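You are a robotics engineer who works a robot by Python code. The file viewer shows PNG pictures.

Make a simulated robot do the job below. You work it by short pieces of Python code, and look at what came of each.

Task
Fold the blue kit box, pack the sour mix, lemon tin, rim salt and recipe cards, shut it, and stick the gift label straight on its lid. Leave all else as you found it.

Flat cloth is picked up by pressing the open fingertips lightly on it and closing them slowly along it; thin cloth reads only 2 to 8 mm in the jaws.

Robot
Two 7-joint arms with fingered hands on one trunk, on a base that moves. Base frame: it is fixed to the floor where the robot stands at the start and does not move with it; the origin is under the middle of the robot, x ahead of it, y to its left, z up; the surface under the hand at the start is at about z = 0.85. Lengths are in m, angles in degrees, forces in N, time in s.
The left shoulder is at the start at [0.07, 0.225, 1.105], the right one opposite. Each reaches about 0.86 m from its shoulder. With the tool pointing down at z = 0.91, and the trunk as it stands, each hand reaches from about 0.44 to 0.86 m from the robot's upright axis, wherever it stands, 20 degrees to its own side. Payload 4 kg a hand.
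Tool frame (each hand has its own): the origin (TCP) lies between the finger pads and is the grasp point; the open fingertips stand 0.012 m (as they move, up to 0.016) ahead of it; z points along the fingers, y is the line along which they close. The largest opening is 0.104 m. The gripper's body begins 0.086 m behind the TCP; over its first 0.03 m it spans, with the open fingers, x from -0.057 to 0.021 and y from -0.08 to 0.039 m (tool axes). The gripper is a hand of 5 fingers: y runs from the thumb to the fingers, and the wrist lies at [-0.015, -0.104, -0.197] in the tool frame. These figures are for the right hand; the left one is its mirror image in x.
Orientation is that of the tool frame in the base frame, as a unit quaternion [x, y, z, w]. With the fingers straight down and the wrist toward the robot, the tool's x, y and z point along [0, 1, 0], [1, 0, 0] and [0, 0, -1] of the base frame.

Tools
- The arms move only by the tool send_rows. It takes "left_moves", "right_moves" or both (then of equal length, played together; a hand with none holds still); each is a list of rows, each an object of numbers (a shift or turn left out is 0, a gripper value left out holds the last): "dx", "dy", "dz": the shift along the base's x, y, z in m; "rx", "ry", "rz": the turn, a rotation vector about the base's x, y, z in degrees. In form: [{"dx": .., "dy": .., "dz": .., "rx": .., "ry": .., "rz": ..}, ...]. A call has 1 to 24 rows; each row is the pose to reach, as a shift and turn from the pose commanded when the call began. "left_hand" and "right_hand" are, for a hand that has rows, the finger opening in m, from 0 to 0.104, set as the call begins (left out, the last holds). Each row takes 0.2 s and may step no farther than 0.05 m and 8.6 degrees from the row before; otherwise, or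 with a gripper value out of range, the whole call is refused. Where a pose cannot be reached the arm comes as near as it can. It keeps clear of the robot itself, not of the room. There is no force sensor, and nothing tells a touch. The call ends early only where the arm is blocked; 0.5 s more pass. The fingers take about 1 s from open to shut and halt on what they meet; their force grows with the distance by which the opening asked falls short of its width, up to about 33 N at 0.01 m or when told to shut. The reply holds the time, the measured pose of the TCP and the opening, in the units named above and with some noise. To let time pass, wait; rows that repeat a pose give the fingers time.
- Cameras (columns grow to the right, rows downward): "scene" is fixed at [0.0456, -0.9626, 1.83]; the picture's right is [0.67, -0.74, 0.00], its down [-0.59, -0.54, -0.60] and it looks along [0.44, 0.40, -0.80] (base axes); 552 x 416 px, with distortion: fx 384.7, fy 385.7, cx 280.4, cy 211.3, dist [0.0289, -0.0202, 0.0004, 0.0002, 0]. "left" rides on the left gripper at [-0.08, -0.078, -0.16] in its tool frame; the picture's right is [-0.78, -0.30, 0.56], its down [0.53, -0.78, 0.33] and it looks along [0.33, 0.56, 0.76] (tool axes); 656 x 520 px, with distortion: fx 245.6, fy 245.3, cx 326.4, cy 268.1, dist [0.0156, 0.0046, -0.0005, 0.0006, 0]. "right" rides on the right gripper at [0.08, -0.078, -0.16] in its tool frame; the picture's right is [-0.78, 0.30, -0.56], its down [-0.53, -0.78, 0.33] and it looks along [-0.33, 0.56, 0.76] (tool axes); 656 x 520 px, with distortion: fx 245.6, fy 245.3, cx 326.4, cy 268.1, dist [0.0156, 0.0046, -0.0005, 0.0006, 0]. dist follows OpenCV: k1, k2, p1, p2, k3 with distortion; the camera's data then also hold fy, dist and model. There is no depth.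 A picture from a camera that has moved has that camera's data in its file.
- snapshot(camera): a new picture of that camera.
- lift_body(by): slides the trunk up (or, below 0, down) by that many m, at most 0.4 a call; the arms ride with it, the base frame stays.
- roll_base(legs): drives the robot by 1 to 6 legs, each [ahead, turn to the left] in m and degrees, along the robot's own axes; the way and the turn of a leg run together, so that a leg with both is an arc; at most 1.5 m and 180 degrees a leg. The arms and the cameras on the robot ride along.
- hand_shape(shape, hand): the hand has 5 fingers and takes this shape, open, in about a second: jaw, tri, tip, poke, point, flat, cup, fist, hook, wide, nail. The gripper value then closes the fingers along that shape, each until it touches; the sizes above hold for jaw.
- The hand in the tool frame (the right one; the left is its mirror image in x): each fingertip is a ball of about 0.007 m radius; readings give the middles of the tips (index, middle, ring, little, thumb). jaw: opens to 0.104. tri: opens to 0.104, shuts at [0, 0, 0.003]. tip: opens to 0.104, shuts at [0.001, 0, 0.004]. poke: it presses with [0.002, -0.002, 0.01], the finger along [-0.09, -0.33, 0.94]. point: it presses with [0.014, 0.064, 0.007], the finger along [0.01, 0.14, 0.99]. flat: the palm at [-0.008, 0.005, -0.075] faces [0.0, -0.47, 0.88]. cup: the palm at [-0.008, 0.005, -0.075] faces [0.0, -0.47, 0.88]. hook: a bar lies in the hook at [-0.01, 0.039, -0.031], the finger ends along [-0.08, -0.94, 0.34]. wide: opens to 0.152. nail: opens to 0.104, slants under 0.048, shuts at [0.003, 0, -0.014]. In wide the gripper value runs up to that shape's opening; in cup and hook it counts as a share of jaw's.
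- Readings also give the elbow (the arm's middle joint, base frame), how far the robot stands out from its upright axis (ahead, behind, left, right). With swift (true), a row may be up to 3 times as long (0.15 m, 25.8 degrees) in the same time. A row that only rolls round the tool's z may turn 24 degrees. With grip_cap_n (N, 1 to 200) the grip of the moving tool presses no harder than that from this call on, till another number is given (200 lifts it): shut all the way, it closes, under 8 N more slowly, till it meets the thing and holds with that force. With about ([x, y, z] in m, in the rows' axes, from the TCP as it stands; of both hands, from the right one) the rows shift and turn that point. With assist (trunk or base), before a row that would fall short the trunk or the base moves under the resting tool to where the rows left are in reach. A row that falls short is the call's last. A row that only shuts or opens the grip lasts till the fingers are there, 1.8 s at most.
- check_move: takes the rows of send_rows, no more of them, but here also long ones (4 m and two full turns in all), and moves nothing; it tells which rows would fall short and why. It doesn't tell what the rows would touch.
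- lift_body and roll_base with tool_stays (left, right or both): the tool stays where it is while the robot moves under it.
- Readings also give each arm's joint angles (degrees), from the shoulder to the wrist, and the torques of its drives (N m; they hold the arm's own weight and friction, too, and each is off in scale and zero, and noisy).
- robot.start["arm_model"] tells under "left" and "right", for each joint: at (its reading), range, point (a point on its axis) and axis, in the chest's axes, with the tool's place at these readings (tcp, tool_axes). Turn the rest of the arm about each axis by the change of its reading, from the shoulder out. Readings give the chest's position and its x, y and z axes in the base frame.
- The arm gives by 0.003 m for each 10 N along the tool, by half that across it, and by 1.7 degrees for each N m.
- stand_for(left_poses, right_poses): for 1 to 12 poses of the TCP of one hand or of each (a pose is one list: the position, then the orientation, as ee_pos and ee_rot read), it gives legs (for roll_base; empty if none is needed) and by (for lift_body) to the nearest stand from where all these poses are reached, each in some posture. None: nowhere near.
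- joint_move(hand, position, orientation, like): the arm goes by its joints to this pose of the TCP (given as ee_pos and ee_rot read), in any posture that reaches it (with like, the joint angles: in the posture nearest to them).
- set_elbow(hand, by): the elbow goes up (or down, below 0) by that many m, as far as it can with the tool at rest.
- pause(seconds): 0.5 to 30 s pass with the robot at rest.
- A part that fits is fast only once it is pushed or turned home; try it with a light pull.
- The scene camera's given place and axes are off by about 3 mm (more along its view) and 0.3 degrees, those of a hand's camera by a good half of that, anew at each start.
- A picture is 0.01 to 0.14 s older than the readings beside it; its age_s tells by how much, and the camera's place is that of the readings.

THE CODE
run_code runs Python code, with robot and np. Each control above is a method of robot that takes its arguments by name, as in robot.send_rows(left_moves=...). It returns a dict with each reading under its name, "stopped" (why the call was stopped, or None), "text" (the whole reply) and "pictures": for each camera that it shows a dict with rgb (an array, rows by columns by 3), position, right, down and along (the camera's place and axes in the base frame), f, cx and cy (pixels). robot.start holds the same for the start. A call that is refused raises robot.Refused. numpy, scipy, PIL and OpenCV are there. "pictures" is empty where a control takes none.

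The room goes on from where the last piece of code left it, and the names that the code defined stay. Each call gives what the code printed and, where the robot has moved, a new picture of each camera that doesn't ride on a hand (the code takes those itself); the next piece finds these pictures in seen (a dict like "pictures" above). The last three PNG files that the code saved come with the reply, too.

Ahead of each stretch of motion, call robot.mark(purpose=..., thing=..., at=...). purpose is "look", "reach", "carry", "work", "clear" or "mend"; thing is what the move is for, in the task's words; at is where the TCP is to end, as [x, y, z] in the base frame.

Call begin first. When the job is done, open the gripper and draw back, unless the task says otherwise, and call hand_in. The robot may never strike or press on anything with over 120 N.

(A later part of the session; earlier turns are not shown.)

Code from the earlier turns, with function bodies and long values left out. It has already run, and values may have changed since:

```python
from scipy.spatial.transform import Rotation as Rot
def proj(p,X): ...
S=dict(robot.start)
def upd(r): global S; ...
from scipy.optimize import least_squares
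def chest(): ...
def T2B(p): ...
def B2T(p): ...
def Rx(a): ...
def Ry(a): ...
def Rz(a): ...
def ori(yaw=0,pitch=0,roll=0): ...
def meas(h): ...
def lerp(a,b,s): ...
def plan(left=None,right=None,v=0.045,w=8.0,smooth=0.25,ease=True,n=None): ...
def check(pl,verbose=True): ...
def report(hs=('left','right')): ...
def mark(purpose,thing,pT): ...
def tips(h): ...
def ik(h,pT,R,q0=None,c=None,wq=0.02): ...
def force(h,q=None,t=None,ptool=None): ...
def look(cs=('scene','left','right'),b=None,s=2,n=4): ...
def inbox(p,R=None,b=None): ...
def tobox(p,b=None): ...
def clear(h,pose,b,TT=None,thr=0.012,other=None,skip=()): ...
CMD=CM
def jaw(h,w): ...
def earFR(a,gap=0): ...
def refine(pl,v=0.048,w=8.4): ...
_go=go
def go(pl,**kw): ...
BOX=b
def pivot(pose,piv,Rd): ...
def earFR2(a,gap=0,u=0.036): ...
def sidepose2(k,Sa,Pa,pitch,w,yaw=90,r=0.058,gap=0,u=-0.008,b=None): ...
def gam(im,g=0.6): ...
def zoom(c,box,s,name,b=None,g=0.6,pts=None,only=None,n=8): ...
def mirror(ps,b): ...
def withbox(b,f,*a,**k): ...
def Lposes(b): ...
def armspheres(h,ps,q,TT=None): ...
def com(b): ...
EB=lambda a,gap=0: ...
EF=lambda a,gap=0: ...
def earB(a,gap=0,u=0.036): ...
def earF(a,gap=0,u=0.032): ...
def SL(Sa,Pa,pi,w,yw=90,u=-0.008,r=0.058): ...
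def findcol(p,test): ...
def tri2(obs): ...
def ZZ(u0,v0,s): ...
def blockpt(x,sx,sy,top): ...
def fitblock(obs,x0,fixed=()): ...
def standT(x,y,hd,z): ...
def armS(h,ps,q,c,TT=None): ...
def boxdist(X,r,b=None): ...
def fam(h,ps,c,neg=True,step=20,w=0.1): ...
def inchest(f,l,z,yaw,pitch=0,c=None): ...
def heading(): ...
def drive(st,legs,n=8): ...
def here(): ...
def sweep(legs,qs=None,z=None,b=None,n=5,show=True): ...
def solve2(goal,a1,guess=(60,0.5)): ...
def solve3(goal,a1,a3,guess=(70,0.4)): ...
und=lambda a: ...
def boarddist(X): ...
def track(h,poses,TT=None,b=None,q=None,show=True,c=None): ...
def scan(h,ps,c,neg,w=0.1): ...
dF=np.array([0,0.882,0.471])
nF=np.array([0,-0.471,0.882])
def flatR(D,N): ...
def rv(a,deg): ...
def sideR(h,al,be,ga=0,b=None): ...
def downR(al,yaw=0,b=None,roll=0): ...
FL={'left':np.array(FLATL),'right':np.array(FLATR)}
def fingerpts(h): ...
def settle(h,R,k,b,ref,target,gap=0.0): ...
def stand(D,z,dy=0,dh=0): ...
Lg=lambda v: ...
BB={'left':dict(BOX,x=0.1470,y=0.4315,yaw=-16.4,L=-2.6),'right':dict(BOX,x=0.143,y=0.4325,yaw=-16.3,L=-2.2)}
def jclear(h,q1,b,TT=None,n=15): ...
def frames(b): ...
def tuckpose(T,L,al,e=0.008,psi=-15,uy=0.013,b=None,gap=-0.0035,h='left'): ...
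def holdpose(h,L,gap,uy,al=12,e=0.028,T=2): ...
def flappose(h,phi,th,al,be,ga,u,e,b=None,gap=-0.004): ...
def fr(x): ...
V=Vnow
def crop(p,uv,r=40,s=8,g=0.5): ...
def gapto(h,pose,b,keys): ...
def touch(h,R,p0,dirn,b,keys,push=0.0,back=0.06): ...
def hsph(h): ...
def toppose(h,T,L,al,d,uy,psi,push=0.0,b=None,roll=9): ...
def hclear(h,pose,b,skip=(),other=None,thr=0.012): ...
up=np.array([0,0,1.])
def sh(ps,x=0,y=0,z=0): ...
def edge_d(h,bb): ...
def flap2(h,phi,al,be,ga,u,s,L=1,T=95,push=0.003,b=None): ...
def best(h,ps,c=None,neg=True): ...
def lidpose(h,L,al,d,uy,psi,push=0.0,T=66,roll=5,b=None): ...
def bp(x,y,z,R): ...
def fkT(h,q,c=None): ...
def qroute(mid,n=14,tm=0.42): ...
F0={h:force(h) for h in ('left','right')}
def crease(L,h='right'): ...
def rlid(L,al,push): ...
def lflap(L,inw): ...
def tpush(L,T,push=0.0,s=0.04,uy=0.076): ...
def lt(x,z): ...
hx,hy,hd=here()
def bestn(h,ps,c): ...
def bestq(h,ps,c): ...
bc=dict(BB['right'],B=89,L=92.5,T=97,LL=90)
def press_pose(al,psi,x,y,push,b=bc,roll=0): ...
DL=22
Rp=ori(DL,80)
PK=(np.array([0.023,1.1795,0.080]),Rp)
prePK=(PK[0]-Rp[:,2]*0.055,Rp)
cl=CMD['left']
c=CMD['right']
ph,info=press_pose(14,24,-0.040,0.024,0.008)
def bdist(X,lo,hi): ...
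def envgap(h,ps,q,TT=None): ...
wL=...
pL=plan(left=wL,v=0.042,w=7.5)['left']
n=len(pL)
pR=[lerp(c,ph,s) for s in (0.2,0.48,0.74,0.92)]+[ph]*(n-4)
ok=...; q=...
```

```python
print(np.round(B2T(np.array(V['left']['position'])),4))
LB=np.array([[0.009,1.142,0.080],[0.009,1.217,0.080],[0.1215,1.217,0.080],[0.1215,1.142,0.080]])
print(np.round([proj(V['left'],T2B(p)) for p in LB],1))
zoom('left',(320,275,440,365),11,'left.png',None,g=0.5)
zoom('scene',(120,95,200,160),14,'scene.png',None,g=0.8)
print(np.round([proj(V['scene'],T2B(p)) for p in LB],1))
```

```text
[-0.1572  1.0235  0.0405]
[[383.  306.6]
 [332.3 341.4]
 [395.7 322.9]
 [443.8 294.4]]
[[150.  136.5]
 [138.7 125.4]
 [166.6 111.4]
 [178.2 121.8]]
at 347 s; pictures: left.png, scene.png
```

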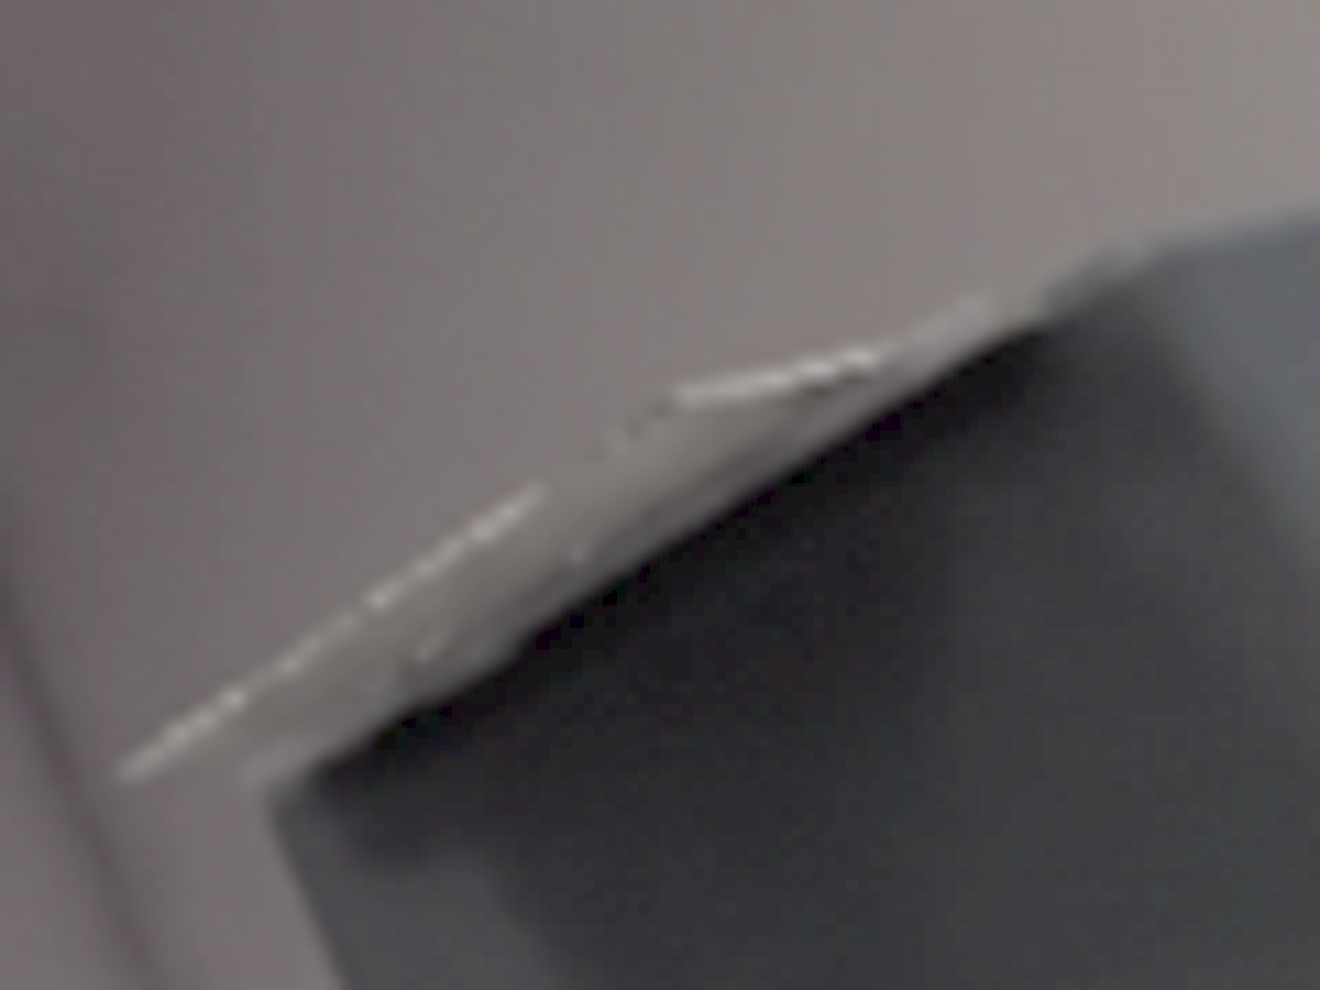

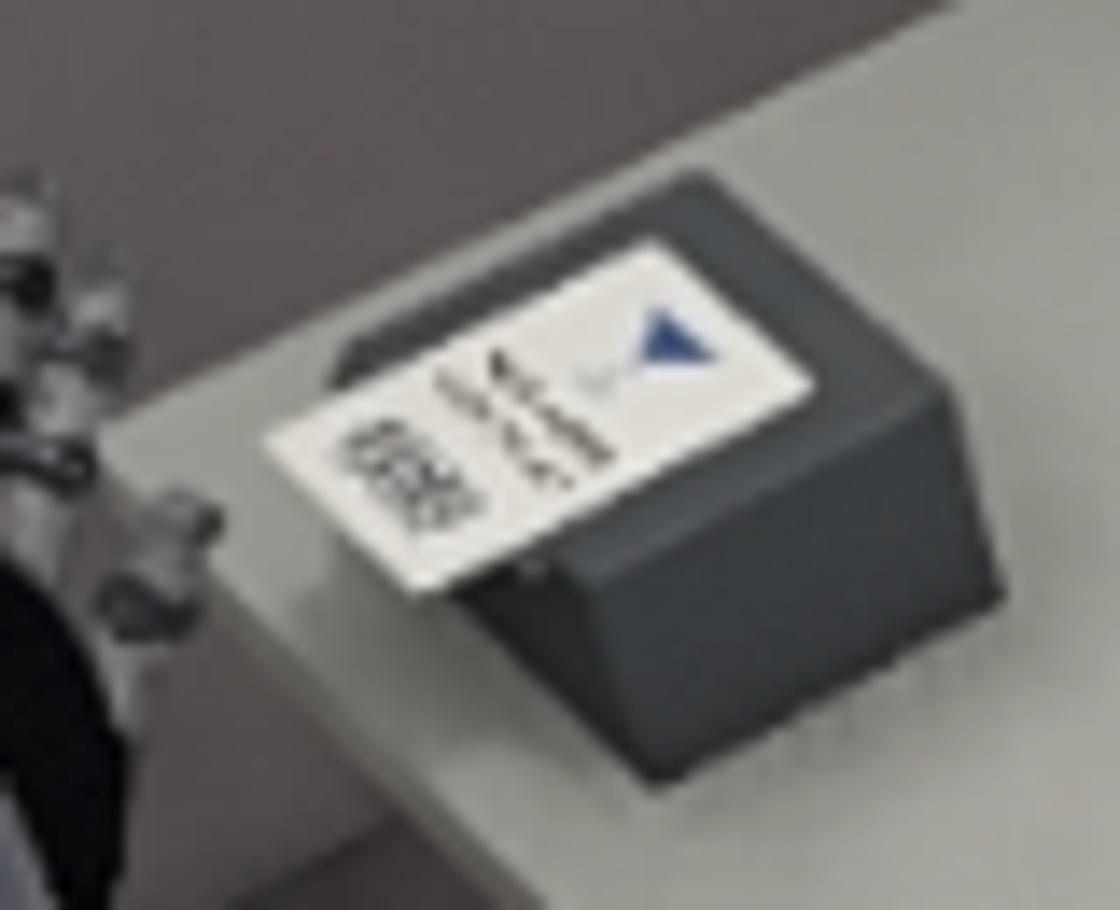

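```python
z_=ZZ(320,275,11); obs=[z_(675,398),z_(117,778)]
def f(x): return np.r_[np.concatenate([proj(V['left'],T2B(LB[i]+x))-obs[i] for i in range(2)]),x*[300,300,30]]
s_=least_squares(f,np.zeros(3)); print(np.round(s_.x,4),np.round(s_.fun,1)); LBl=LB+s_.x
mark('reach','gift label',PK[0])
r=upd(robot.hand_shape(shape='tri',hand='left')); print(r['text'][:300])
print(np.round(S['left_fingertips'],4),S['left_width']); report()
look(cs=()); zoom('left',(200,150,520,430),4,'left.png',None,g=0.6,pts=LBl)
```

```text
[-0.0024  0.002  -0.0024] [ 0.1  0.1  0.2 -0.2 -0.7  0.6 -0.1]
time_s: 348.1
left_ee_pos: [0.4486, 0.0554, 0.9405]
left_ee_rot: [0.46, 0.613, 0.513, 0.387]
left_width: 0.0997
left_shape: tri
left_fingertips: [[-0.0091, 0.062, 0.0024], [0.0098, 0.0612, 0.0042], [0.0249, -0.0076, -0.0523], [0.0372, -0.0075, -0.0544], [-0.0099, -0.0494, 0.0034]]
left_joint angles:
[[-0.0091  0.062   0.0024]
 [ 0.0098  0.0612  0.0042]
 [ 0.0249 -0.0076 -0.0523]
 [ 0.0372 -0.0075 -0.0544]
 [-0.0099 -0.0494  0.0034]] 0.0997
left T [-0.0273  1.1608  0.0905] err mm [-0.1  1.5  0.9] ang 0.3 w 0.0997 q [-18.3, 5.9, 76.2, 58.0, 156.7, -73.3, -135.7] tq [-4.08, 8.21, 1.53, 4.27, 0.75, -0.59, -0.02]
right T [0.0136 0.546  0.0343] err mm [0.2 0.3 2.1] ang 1.1 w 0.0959 q [7.7, 13.7, -72.1, 107.2, -35.5, -69.4, 71.7] tq [2.54, -2.2, 0.95, 4.39, 0.26, -0.09, 0.0]
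at 348 s; pictures: scene, left.png
```

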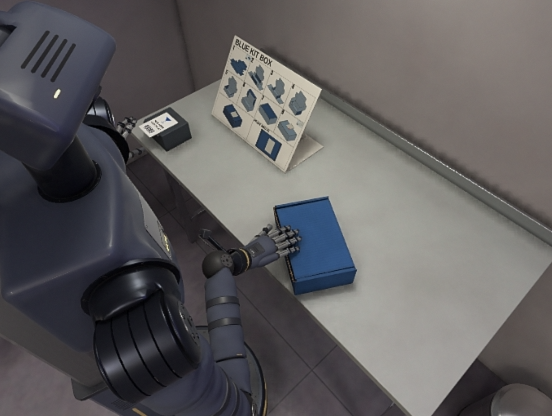

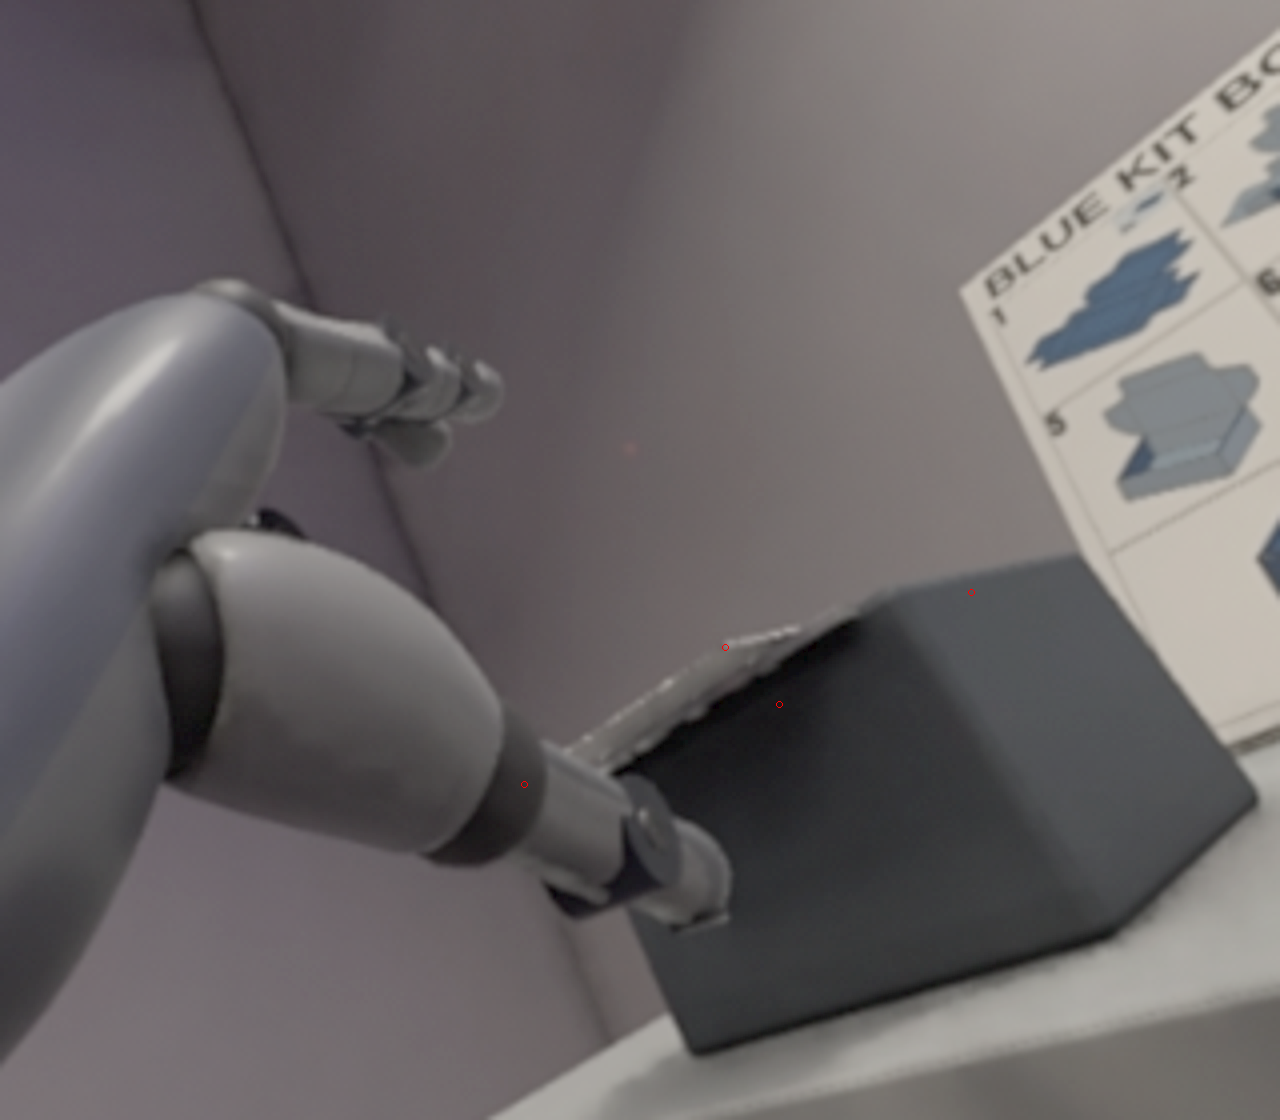

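```python
PK=(np.array([0.0212,1.1800,0.0778]),Rp)
pl=plan(left=[(PK[0]-Rp[:,2]*0.025+[0,0,-0.002],Rp),PK],v=0.016)
print(len(pl['left']))
mark('reach','gift label',PK[0])
go(pl,lw=0.026)
print(np.round(S['left_fingertips'],4)); print(np.round(tips('left'),4))
look(cs=()); zoom('left',(250,180,450,380),6,'left.png',None,g=0.6,pts=LBl)
zoom('scene',(110,95,200,160),14,'scene.png',None,g=0.8)
```

```text
5
left T [0.02   1.182  0.0779] err mm [-1.2  2.   0.1] ang 0.3 w 0.0285 q [-7.9, 12.3, 85.1, 47.9, 142.7, -76.8, -134.2] tq [-2.04, 10.13, -0.31, 5.08, 0.8, -0.48, 0.02]
[[-0.0082  0.0201  0.0041]
 [ 0.0086  0.0214  0.003 ]
 [ 0.0251 -0.0074 -0.0549]
 [ 0.036  -0.0081 -0.0623]
 [ 0.0002 -0.0213  0.0027]]
[[ 0.0301  1.1773  0.097 ]
 [ 0.0231  1.1926  0.0984]
 [-0.0407  1.1849  0.0802]
 [-0.0516  1.1922  0.0807]
 [ 0.019   1.1818  0.0565]]
at 350 s; pictures: scene, left.png, scene.png
```

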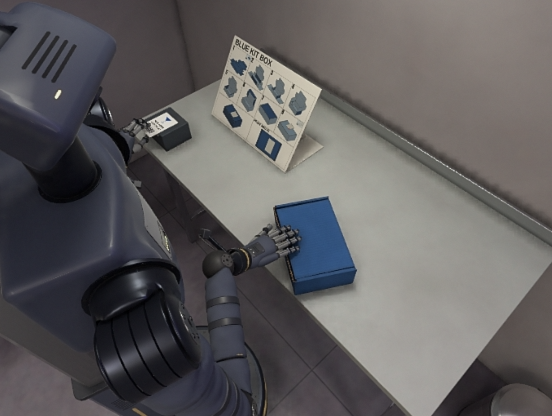

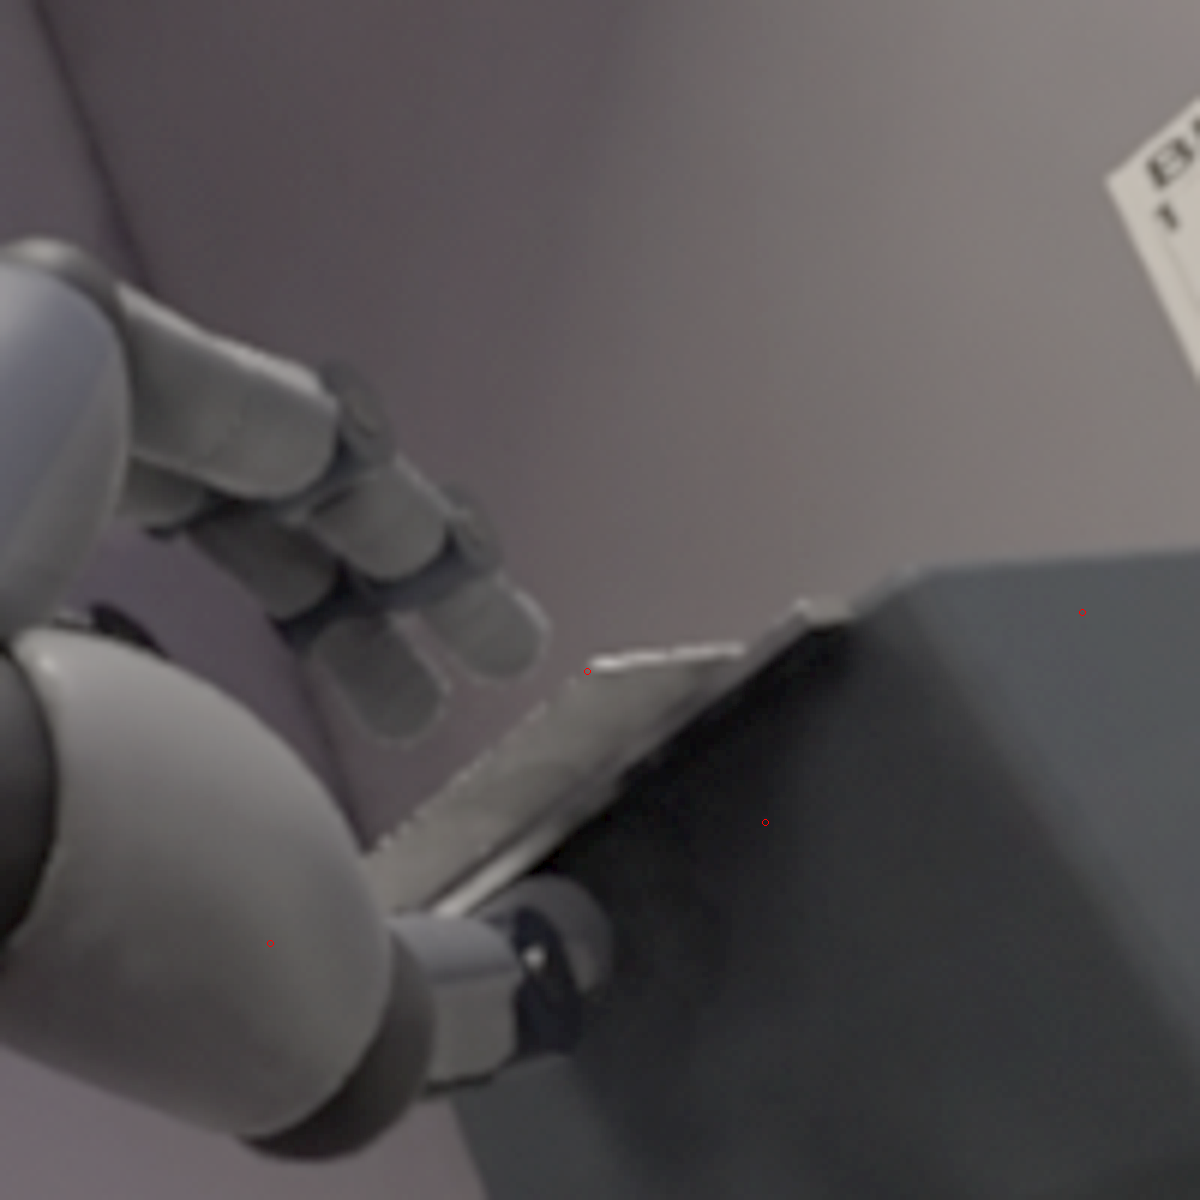

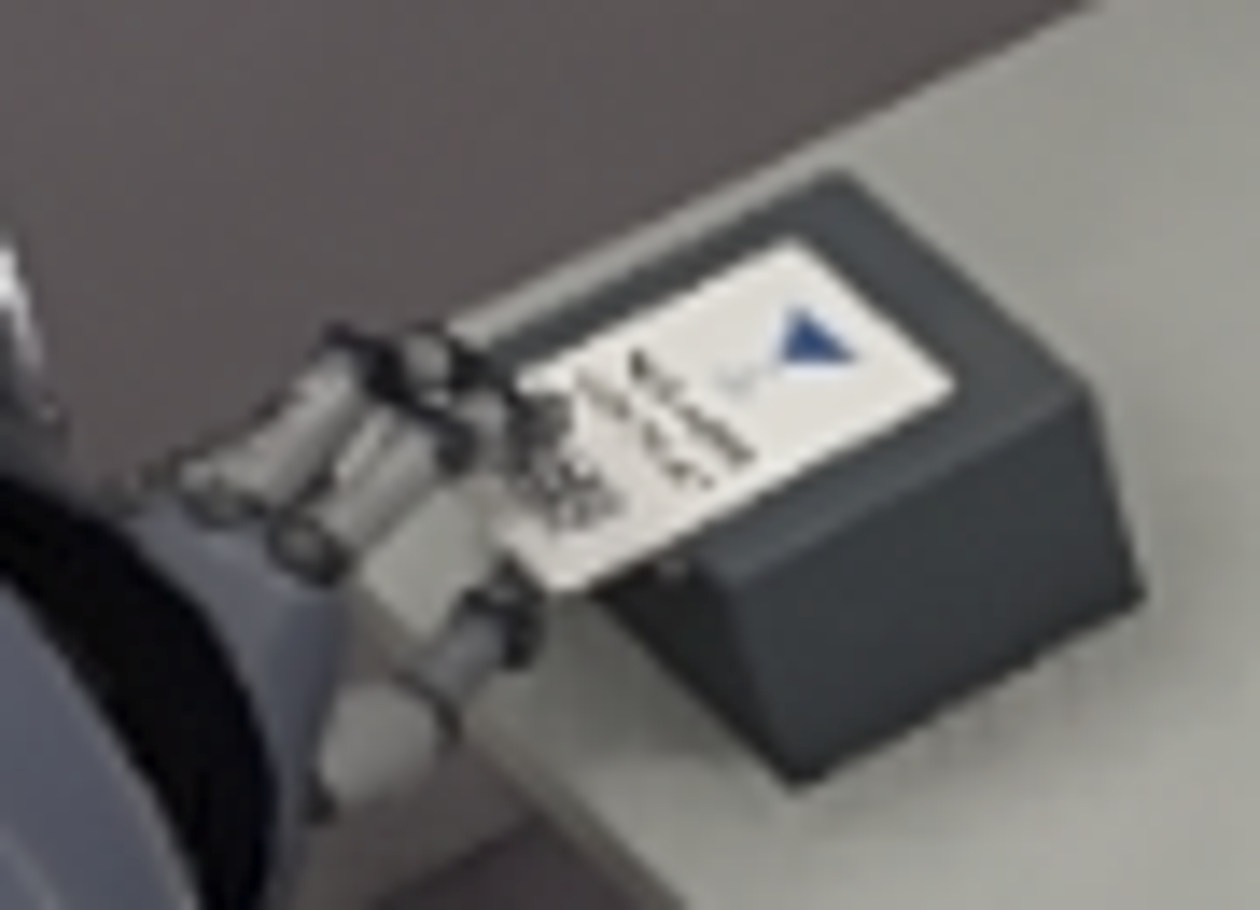

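```python
Fl=force('left')
r=_go({'left':[PK]},lw=0.0,grip_cap_n=15)
print(np.round(S['left_fingertips'],4)); print(np.round(tips('left'),4)); print(force('left')-Fl)
look(cs=()); zoom('left',(250,180,450,380),6,'left.png',None,g=0.6,pts=LBl)
zoom('scene',(110,95,200,160),14,'scene.png',None,g=0.8)
```

```text
left T [0.0195 1.1818 0.0788] err mm [-1.7  1.8  1. ] ang 0.3 w 0.0008 q [-7.9, 12.2, 85.1, 48.0, 142.8, -76.8, -134.2] tq [-1.79, 8.83, -0.69, 3.83, 0.34, -0.18, -0.06]
[[-0.0087  0.0022  0.0044]
 [ 0.0096  0.0022  0.0029]
 [ 0.0244 -0.0063 -0.0605]
 [ 0.036  -0.008  -0.0654]
 [ 0.     -0.0092  0.0012]]
[[ 0.0271  1.1754  0.0802]
 [ 0.0189  1.1919  0.0805]
 [-0.0459  1.182   0.0829]
 [-0.055   1.1909  0.082 ]
 [ 0.0191  1.1816  0.0695]]
[-0.4  0.3  2.7]
at 352 s; pictures: scene, left.png, scene.png
```

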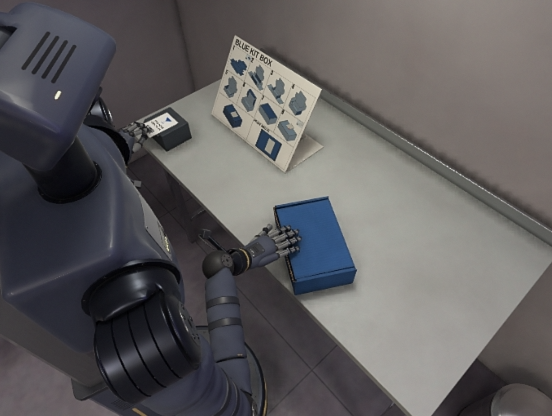

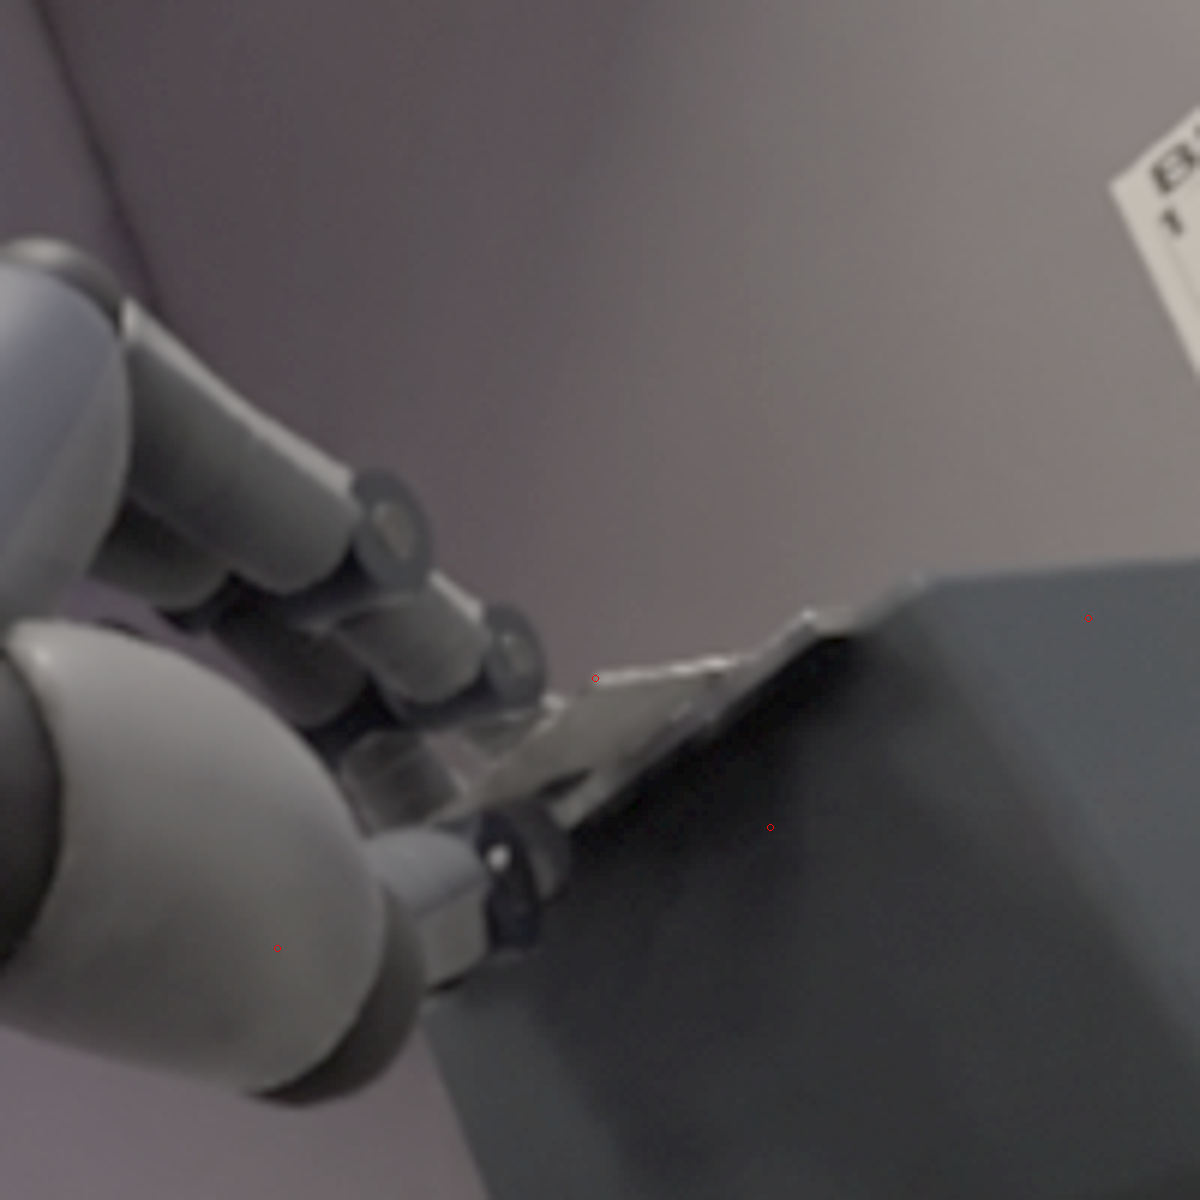

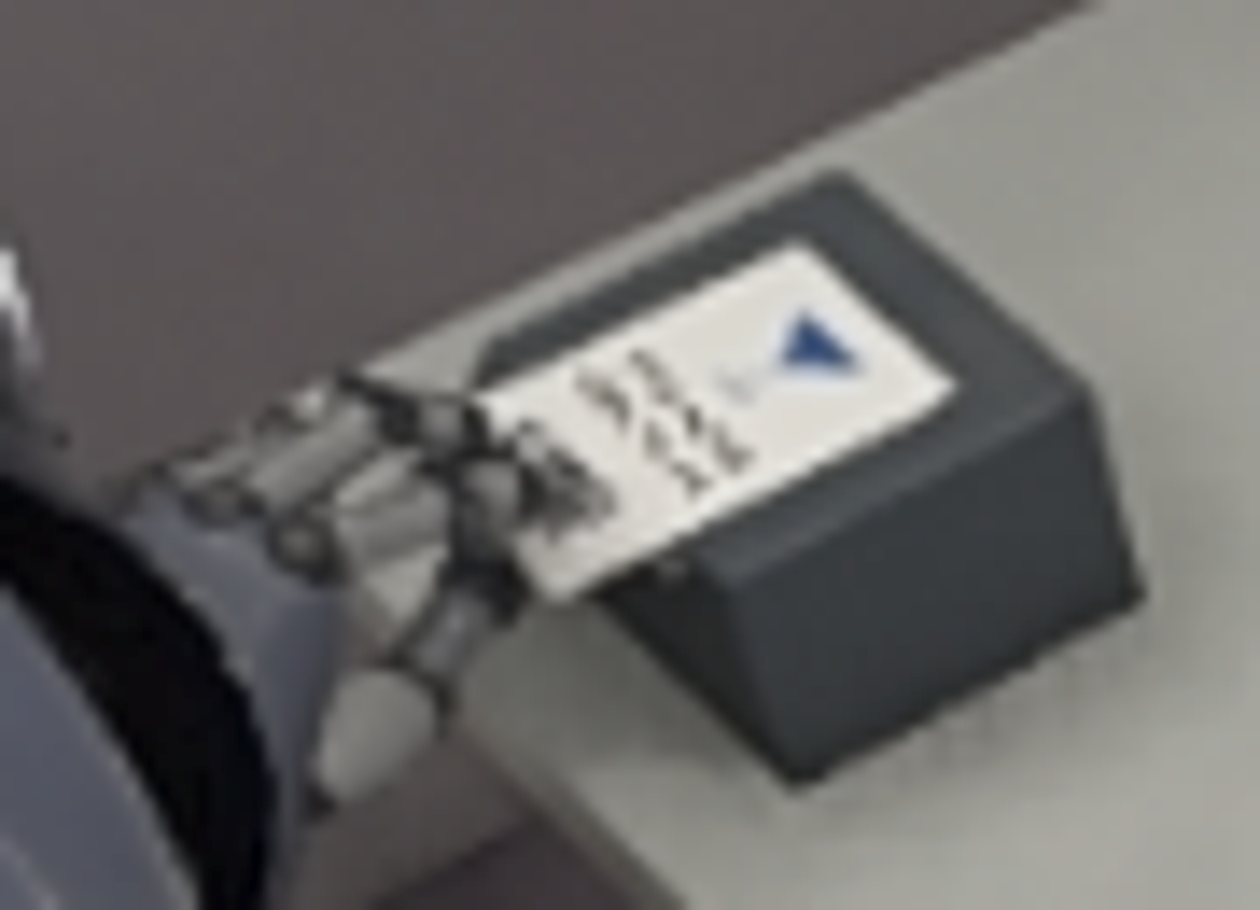

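```python
PK2=CMD['left']
path=[(PK[0]+np.array(d),rv([0,1,0],a)@Rp) for d,a in [((-0.001,0,0.003),0.5),((-0.003,0,0.009),2),((-0.007,0,0.018),3.5),((-0.013,0,0.029),5),((-0.018,-0.002,0.038),5)]]
mark('carry','gift label',inbox([-0.04,-0.0205,0.11]))
go({'left':path})
print(np.round(S['left_fingertips'],4)); print(force('left')-Fl)
look(cs=()); zoom('left',(250,180,500,400),5,'left.png',None,g=0.6)
zoom('scene',(110,85,200,160),14,'scene.png',None,g=0.8)
```

```text
left T [0.0027 1.1789 0.1152] err mm [-0.5  0.9 -0.6] ang 0.1 w 0.0007 q [-12.6, 5.2, 84.8, 67.7, 139.4, -65.6, -125.4] tq [-2.24, 8.85, 1.01, 5.62, 0.96, -0.54, -0.02]
[[-0.0073  0.0008  0.0035]
 [ 0.0095  0.0017  0.0021]
 [ 0.0258 -0.0052 -0.0655]
 [ 0.0371 -0.0049 -0.0702]
 [-0.0005 -0.0094  0.0018]]
[ 0.1  0.2 -0.6]
at 353 s; pictures: scene, left.png, scene.png
```

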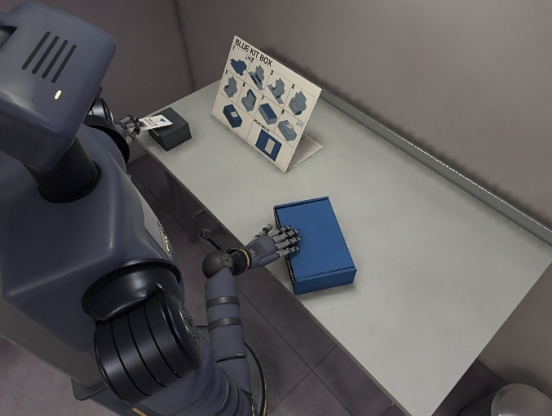

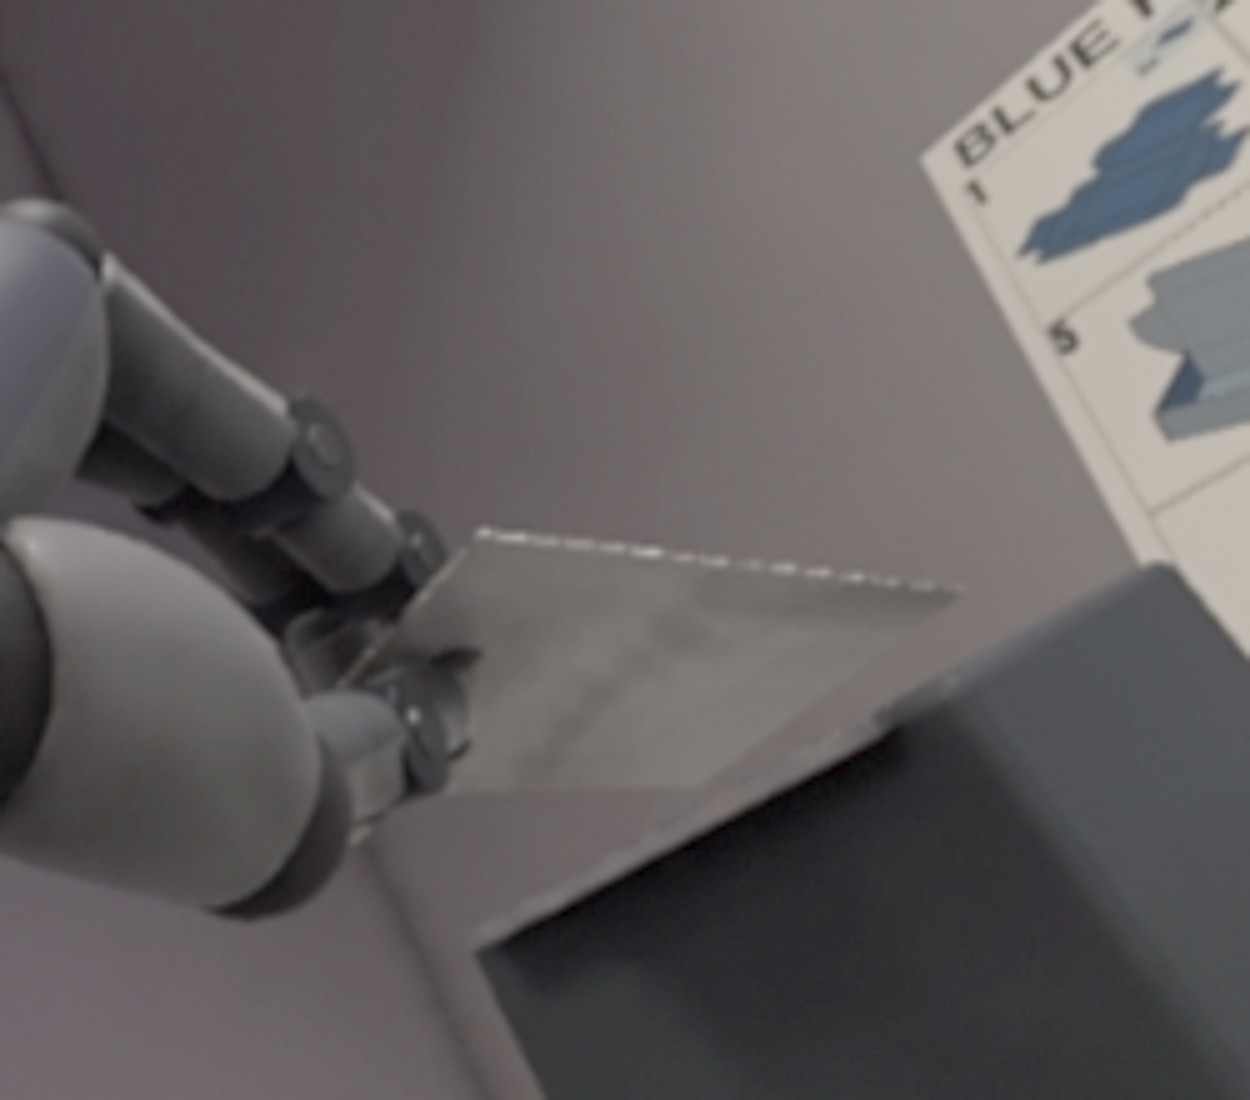

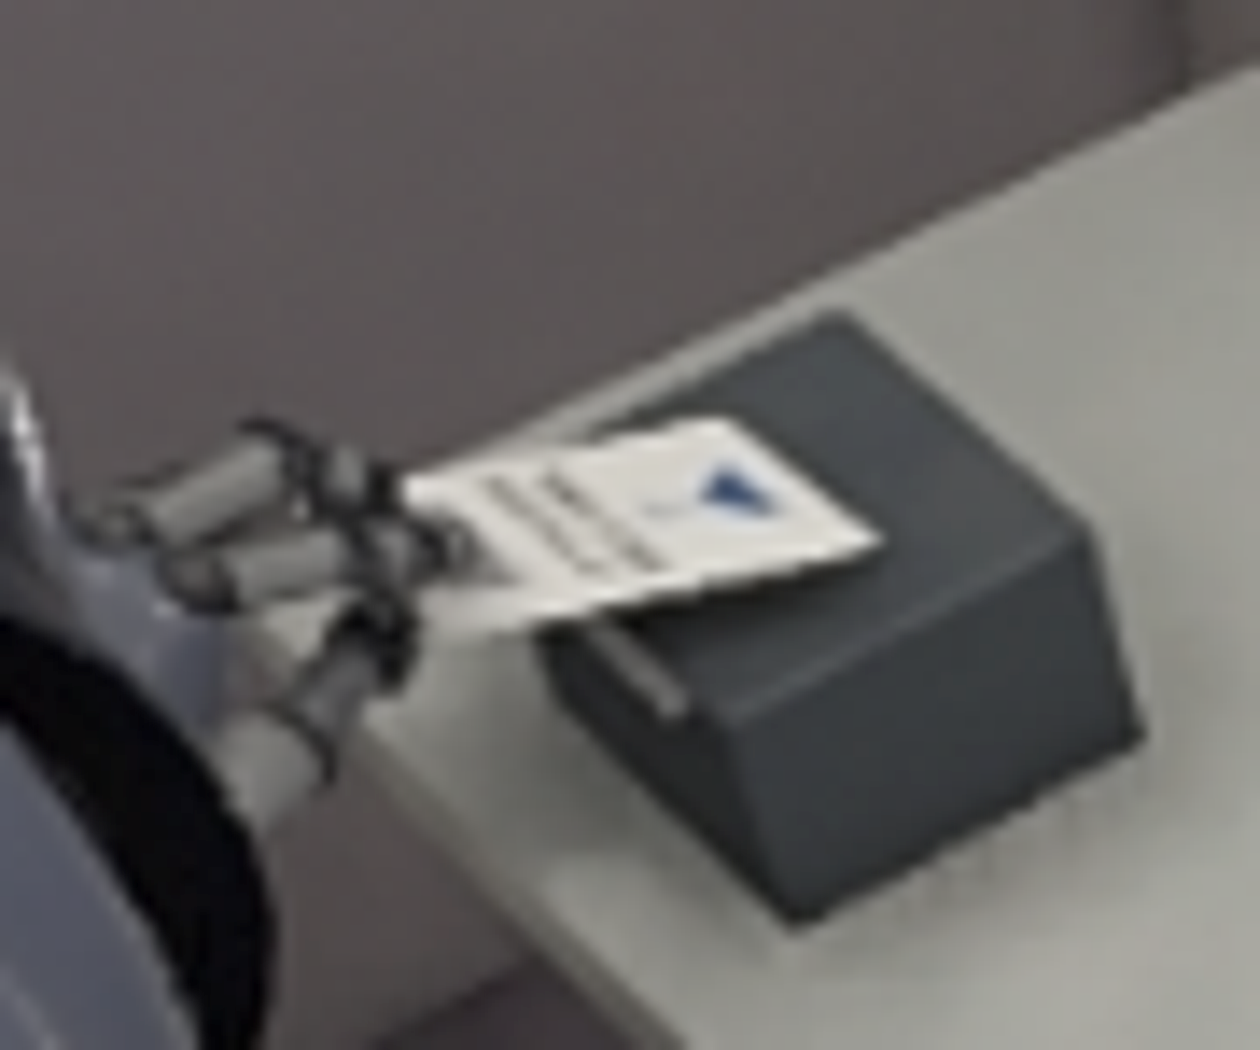

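```python
LW,LLn=0.075,0.1125
LC=np.array([[-LLn/2,-LW/2,0],[-LLn/2,LW/2,0],[LLn/2,LW/2,0],[LLn/2,-LW/2,0]])   # near-right, near-left, far-left, far-right
def fitlabel(obs,p0,R0_,prior=0.0):
    def mk(x): return p0+x[:3]*0.001,Rot.from_rotvec(np.radians(x[3:])).as_matrix()@R0_
    def f(x):
        p,R=mk(x); return np.r_[np.concatenate([(proj(V[c],T2B(p+R@LC[i]))-uv)*w for c,i,uv,w in obs]),x*prior]
    s=least_squares(f,np.zeros(6)); p,R=mk(s.x); print(np.round(p,4),'ypr',np.round(Rot.from_matrix(R).as_euler('ZYX',degrees=True),1),np.round(s.fun[:-6],1)); return p,R
zl=ZZ(250,180,5); zs=ZZ(110,85,14)
lab=fitlabel([('left',0,zl(483,530),1),('left',3,zl(965,590),1),('left',2,zl(705,790),1),('scene',2,zs(725,415),1),('scene',3,zs(882,541),1),('scene',0,zs(450,640),0.5)],np.array([0.043,1.18,0.10]),Ry(17),0.01)
m=meas('left'); rel=(m[1].T@(lab[0]-m[0]),m[1].T@lab[1]); print(np.round(rel[0],4)); print(np.round(rel[1],3))
print(np.round((tips('left')-lab[0])@lab[1],4))
zoom('left',(250,180,500,400),5,'left.png',None,g=0.6,pts=lab[0]+LC@lab[1].T)
zoom('scene',(110,85,200,160),14,'scene.png',None,g=0.8,pts=lab[0]+LC@lab[1].T)
```

```text
[0.0453 1.1786 0.1005] ypr [-1.4 16.9 -6.4] [-0.   0.1  0.2 -0.1 -0.3  0.   0.2  0.3  0.1 -0.1  0.1 -0.4]
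[-0.0167 -0.0037  0.0417]
[[-0.389  0.921  0.021]
 [-0.048 -0.043  0.998]
 [ 0.92   0.387  0.061]]
[[-0.039  -0.0063  0.0024]
 [-0.0469  0.0085  0.0035]
 [-0.1151 -0.0023 -0.0071]
 [-0.1238  0.0063 -0.0069]
 [-0.0428 -0.0003 -0.0078]]
at 353 s; pictures: left.png, scene.png
```

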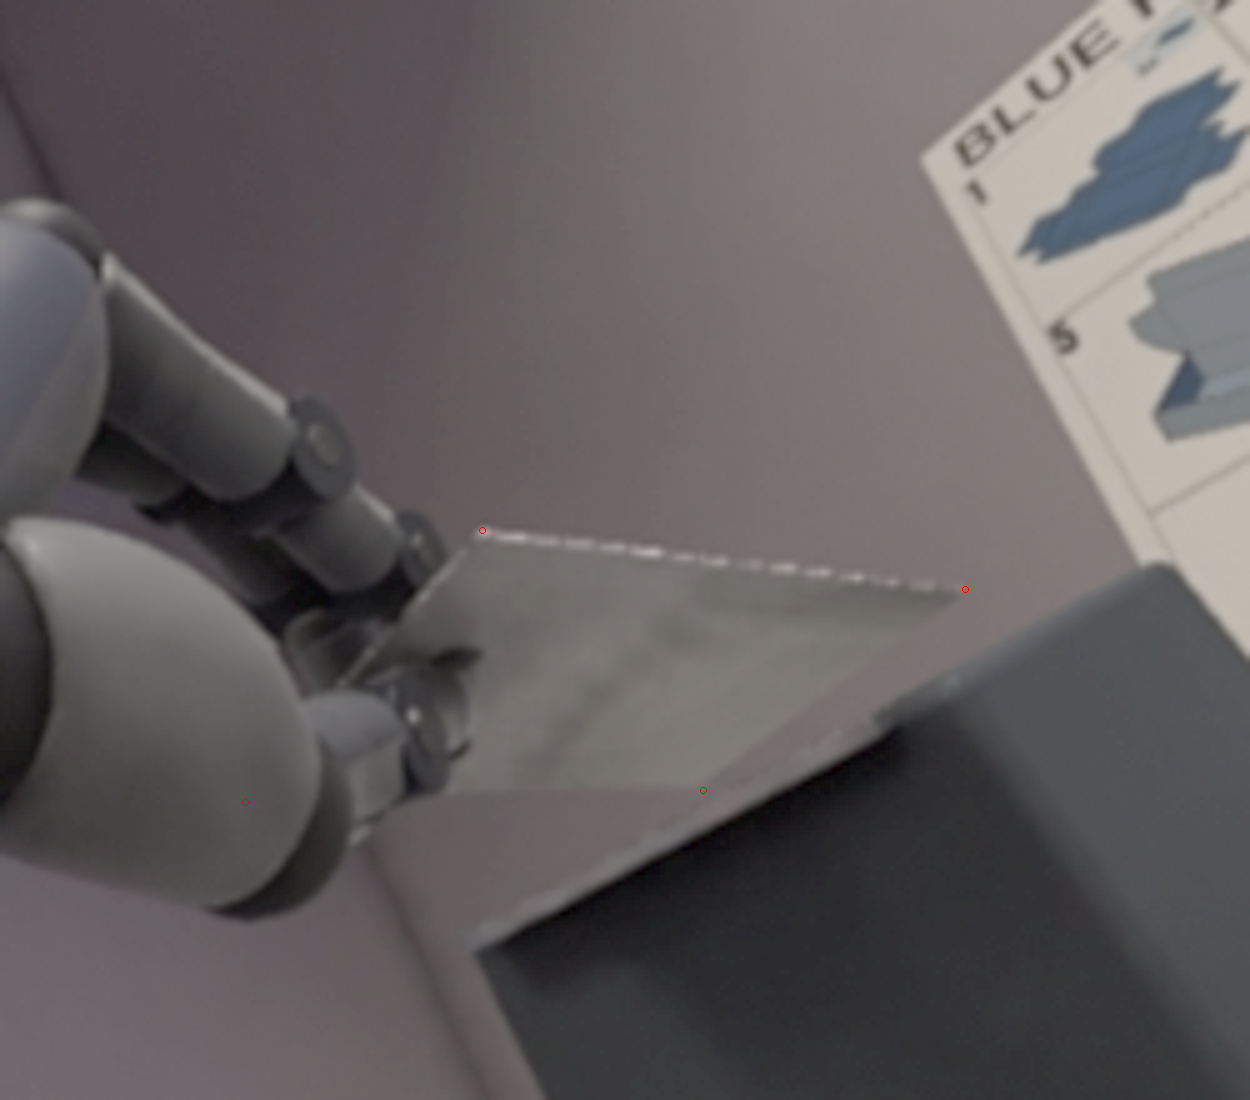

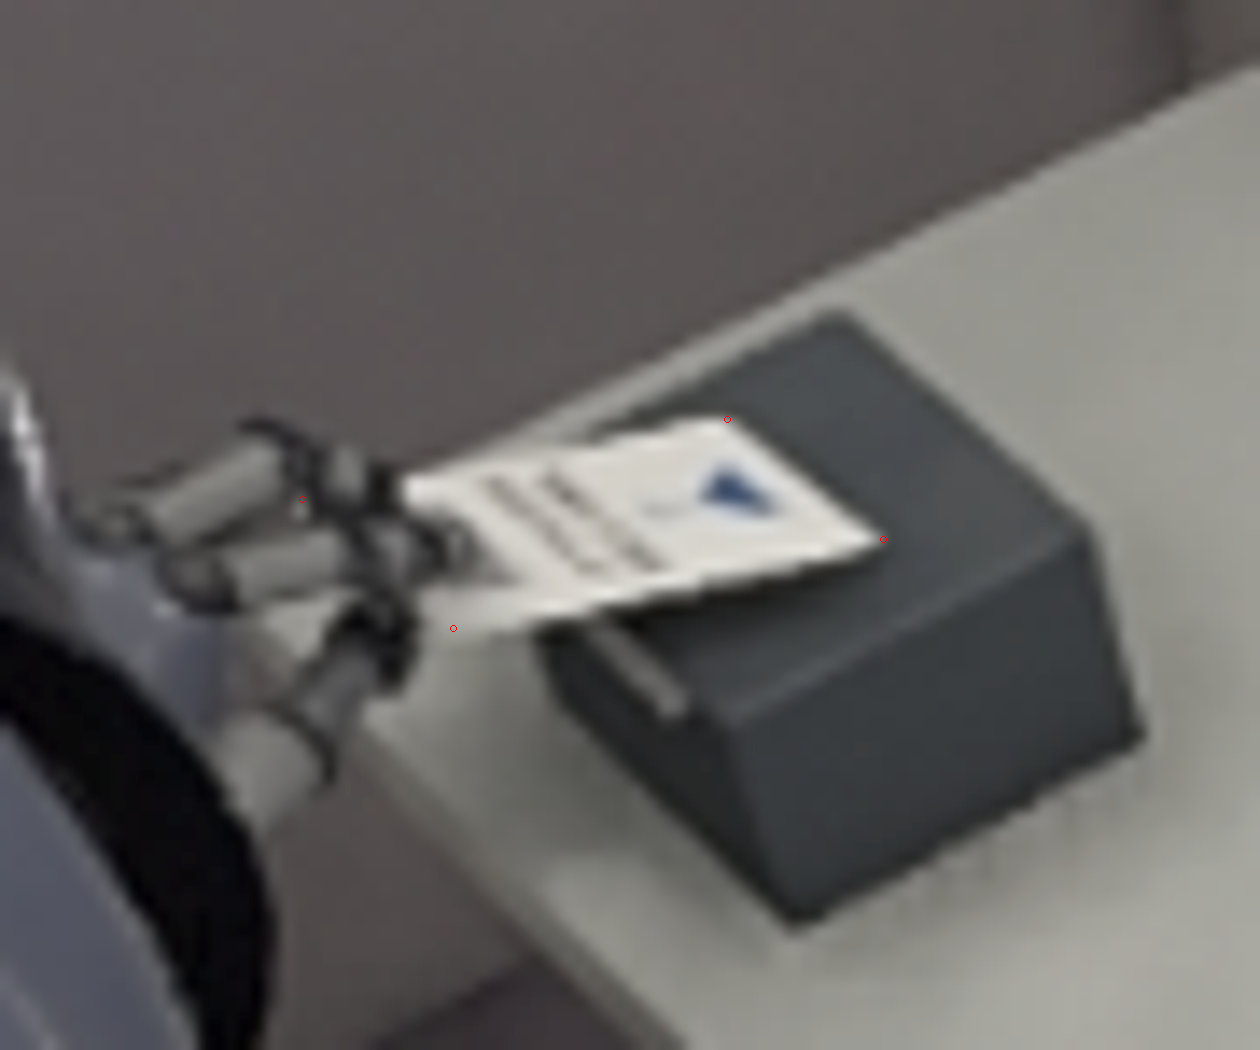

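```python
TRI=np.array(S['left_fingertips'])
def labpose(th,xf=0.0572,y=-0.0205,z=0.0803,b=None,dyaw=0,roll=0):
    b=b or BB['left']; R=Rz(b['yaw']+dyaw)@Ry(th)@Rx(roll); far=inbox([xf,y,z],b=b); return far-R@np.array([LLn/2,0,0]),R
def handfor(lp,rel_=None):
    r_=rel_ or rel; R=lp[1]@r_[1].T; return lp[0]-R@r_[0],R
PL=handfor(labpose(19)); prePL=sh(PL,-0.008,0,0.028)
print(np.round(tobox(PL[0]),3),bestq('left',PL,chest()))
bc=dict(BB['right'],B=89,L=91,T=97,LL=90); BOX.update(B=89,L=91,T=97,LL=90)
print(clear('left',PL,dict(BB['left'],B=89,L=91,T=97,LL=90),TRI,0.02))
def rpress(al,psi,x,y,z,roll=0,b=None,tip=1):
    b=b or BB['right']; R=Rz(psi)@downR(al,0,b); R=rv(R@dF,roll)@R
    return inbox([x,y,z],b=b)-R@FL['right'][tip],R
for al,psi in [(25,45),(25,60),(30,75),(20,75),(20,90)]:
    ps=rpress(al,psi,0.046,-0.012,0.093); print(al,psi,bestq('right',ps,chest()),clear('right',ps,bc,FL['right'],0.008,(PL,TRI)),np.round(tobox(ps[0]+FL['right']@ps[1].T,bc),3).tolist())
```

```text
[-0.037 -0.02   0.115] [[(34, [6, 14, -69, 83, -106, -81, 104], [-0.17, 0.82, 0.18])], [(34, [6, 14, -69, 83, 74, 81, -76], [-0.17, 0.82, 0.18])]]
{'F': ('link', 4), 'L': ('link', 6), 'T': ('link', 6)}
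25 45 [[(31, [64, 33, -107, 113, 15, -54, 75], [-0.14, 0.11, 0.37])], []] {'L': ('mid', 4), 'hand': ('link', 'link', -13)} [[0.023, -0.004, 0.098], [0.046, -0.012, 0.093], [0.056, -0.034, 0.097], [0.054, -0.068, 0.105], [-0.025, -0.012, 0.118]]
25 60 [[(35, [67, 39, -108, 109, 27, -37, 54], [-0.15, 0.08, 0.39])], [(15, [51, 41, -87, 109, -148, 43, -145], [-0.19, 0.09, 0.33])]] {'L': ('mid', 4), 'hand': ('thumb', 'idx', -2)} [[0.022, -0.01, 0.098], [0.046, -0.012, 0.093], [0.062, -0.031, 0.097], [0.068, -0.064, 0.105], [-0.022, -0.031, 0.118]]
30 75 [[(42, [57, 40, -86, 101, 61, -43, 1], [-0.18, 0.08, 0.35])], [(21, [15, 11, -22, 101, -142, 82, 145], [-0.26, 0.25, 0.19])]] {'L': ('mid', 4), 'hand': ('thumb', 'link', 13)} [[0.023, -0.016, 0.099], [0.046, -0.012, 0.093], [0.066, -0.026, 0.098], [0.081, -0.055, 0.108], [-0.014, -0.045, 0.122]]
20 75 [[(44, [52, 43, -87, 99, 61, -28, -4], [-0.2, 0.08, 0.34])], [(30, [10, 14, -20, 99, -134, 69, 138], [-0.29, 0.24, 0.18])]] {'L': ('mid', 4), 'hand': ('thumb', 'link', 16)} [[0.023, -0.017, 0.097], [0.046, -0.012, 0.093], [0.066, -0.026, 0.096], [0.08, -0.057, 0.102], [-0.016, -0.049, 0.113]]
20 90 [[(56, [56, 40, -87, 87, 99, -33, -49], [-0.18, 0.09, 0.35])], [(46, [24, 24, -33, 87, -113, 67, 126], [-0.24, 0.18, 0.22])]] {'L': ('mid', 4)} [[0.025, -0.023, 0.097], [0.046, -0.012, 0.093], [0.069, -0.021, 0.096], [0.091, -0.047, 0.102], [-0.004, -0.064, 0.113]]
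at 353 s; pictures: none, as the robot has not moved
```

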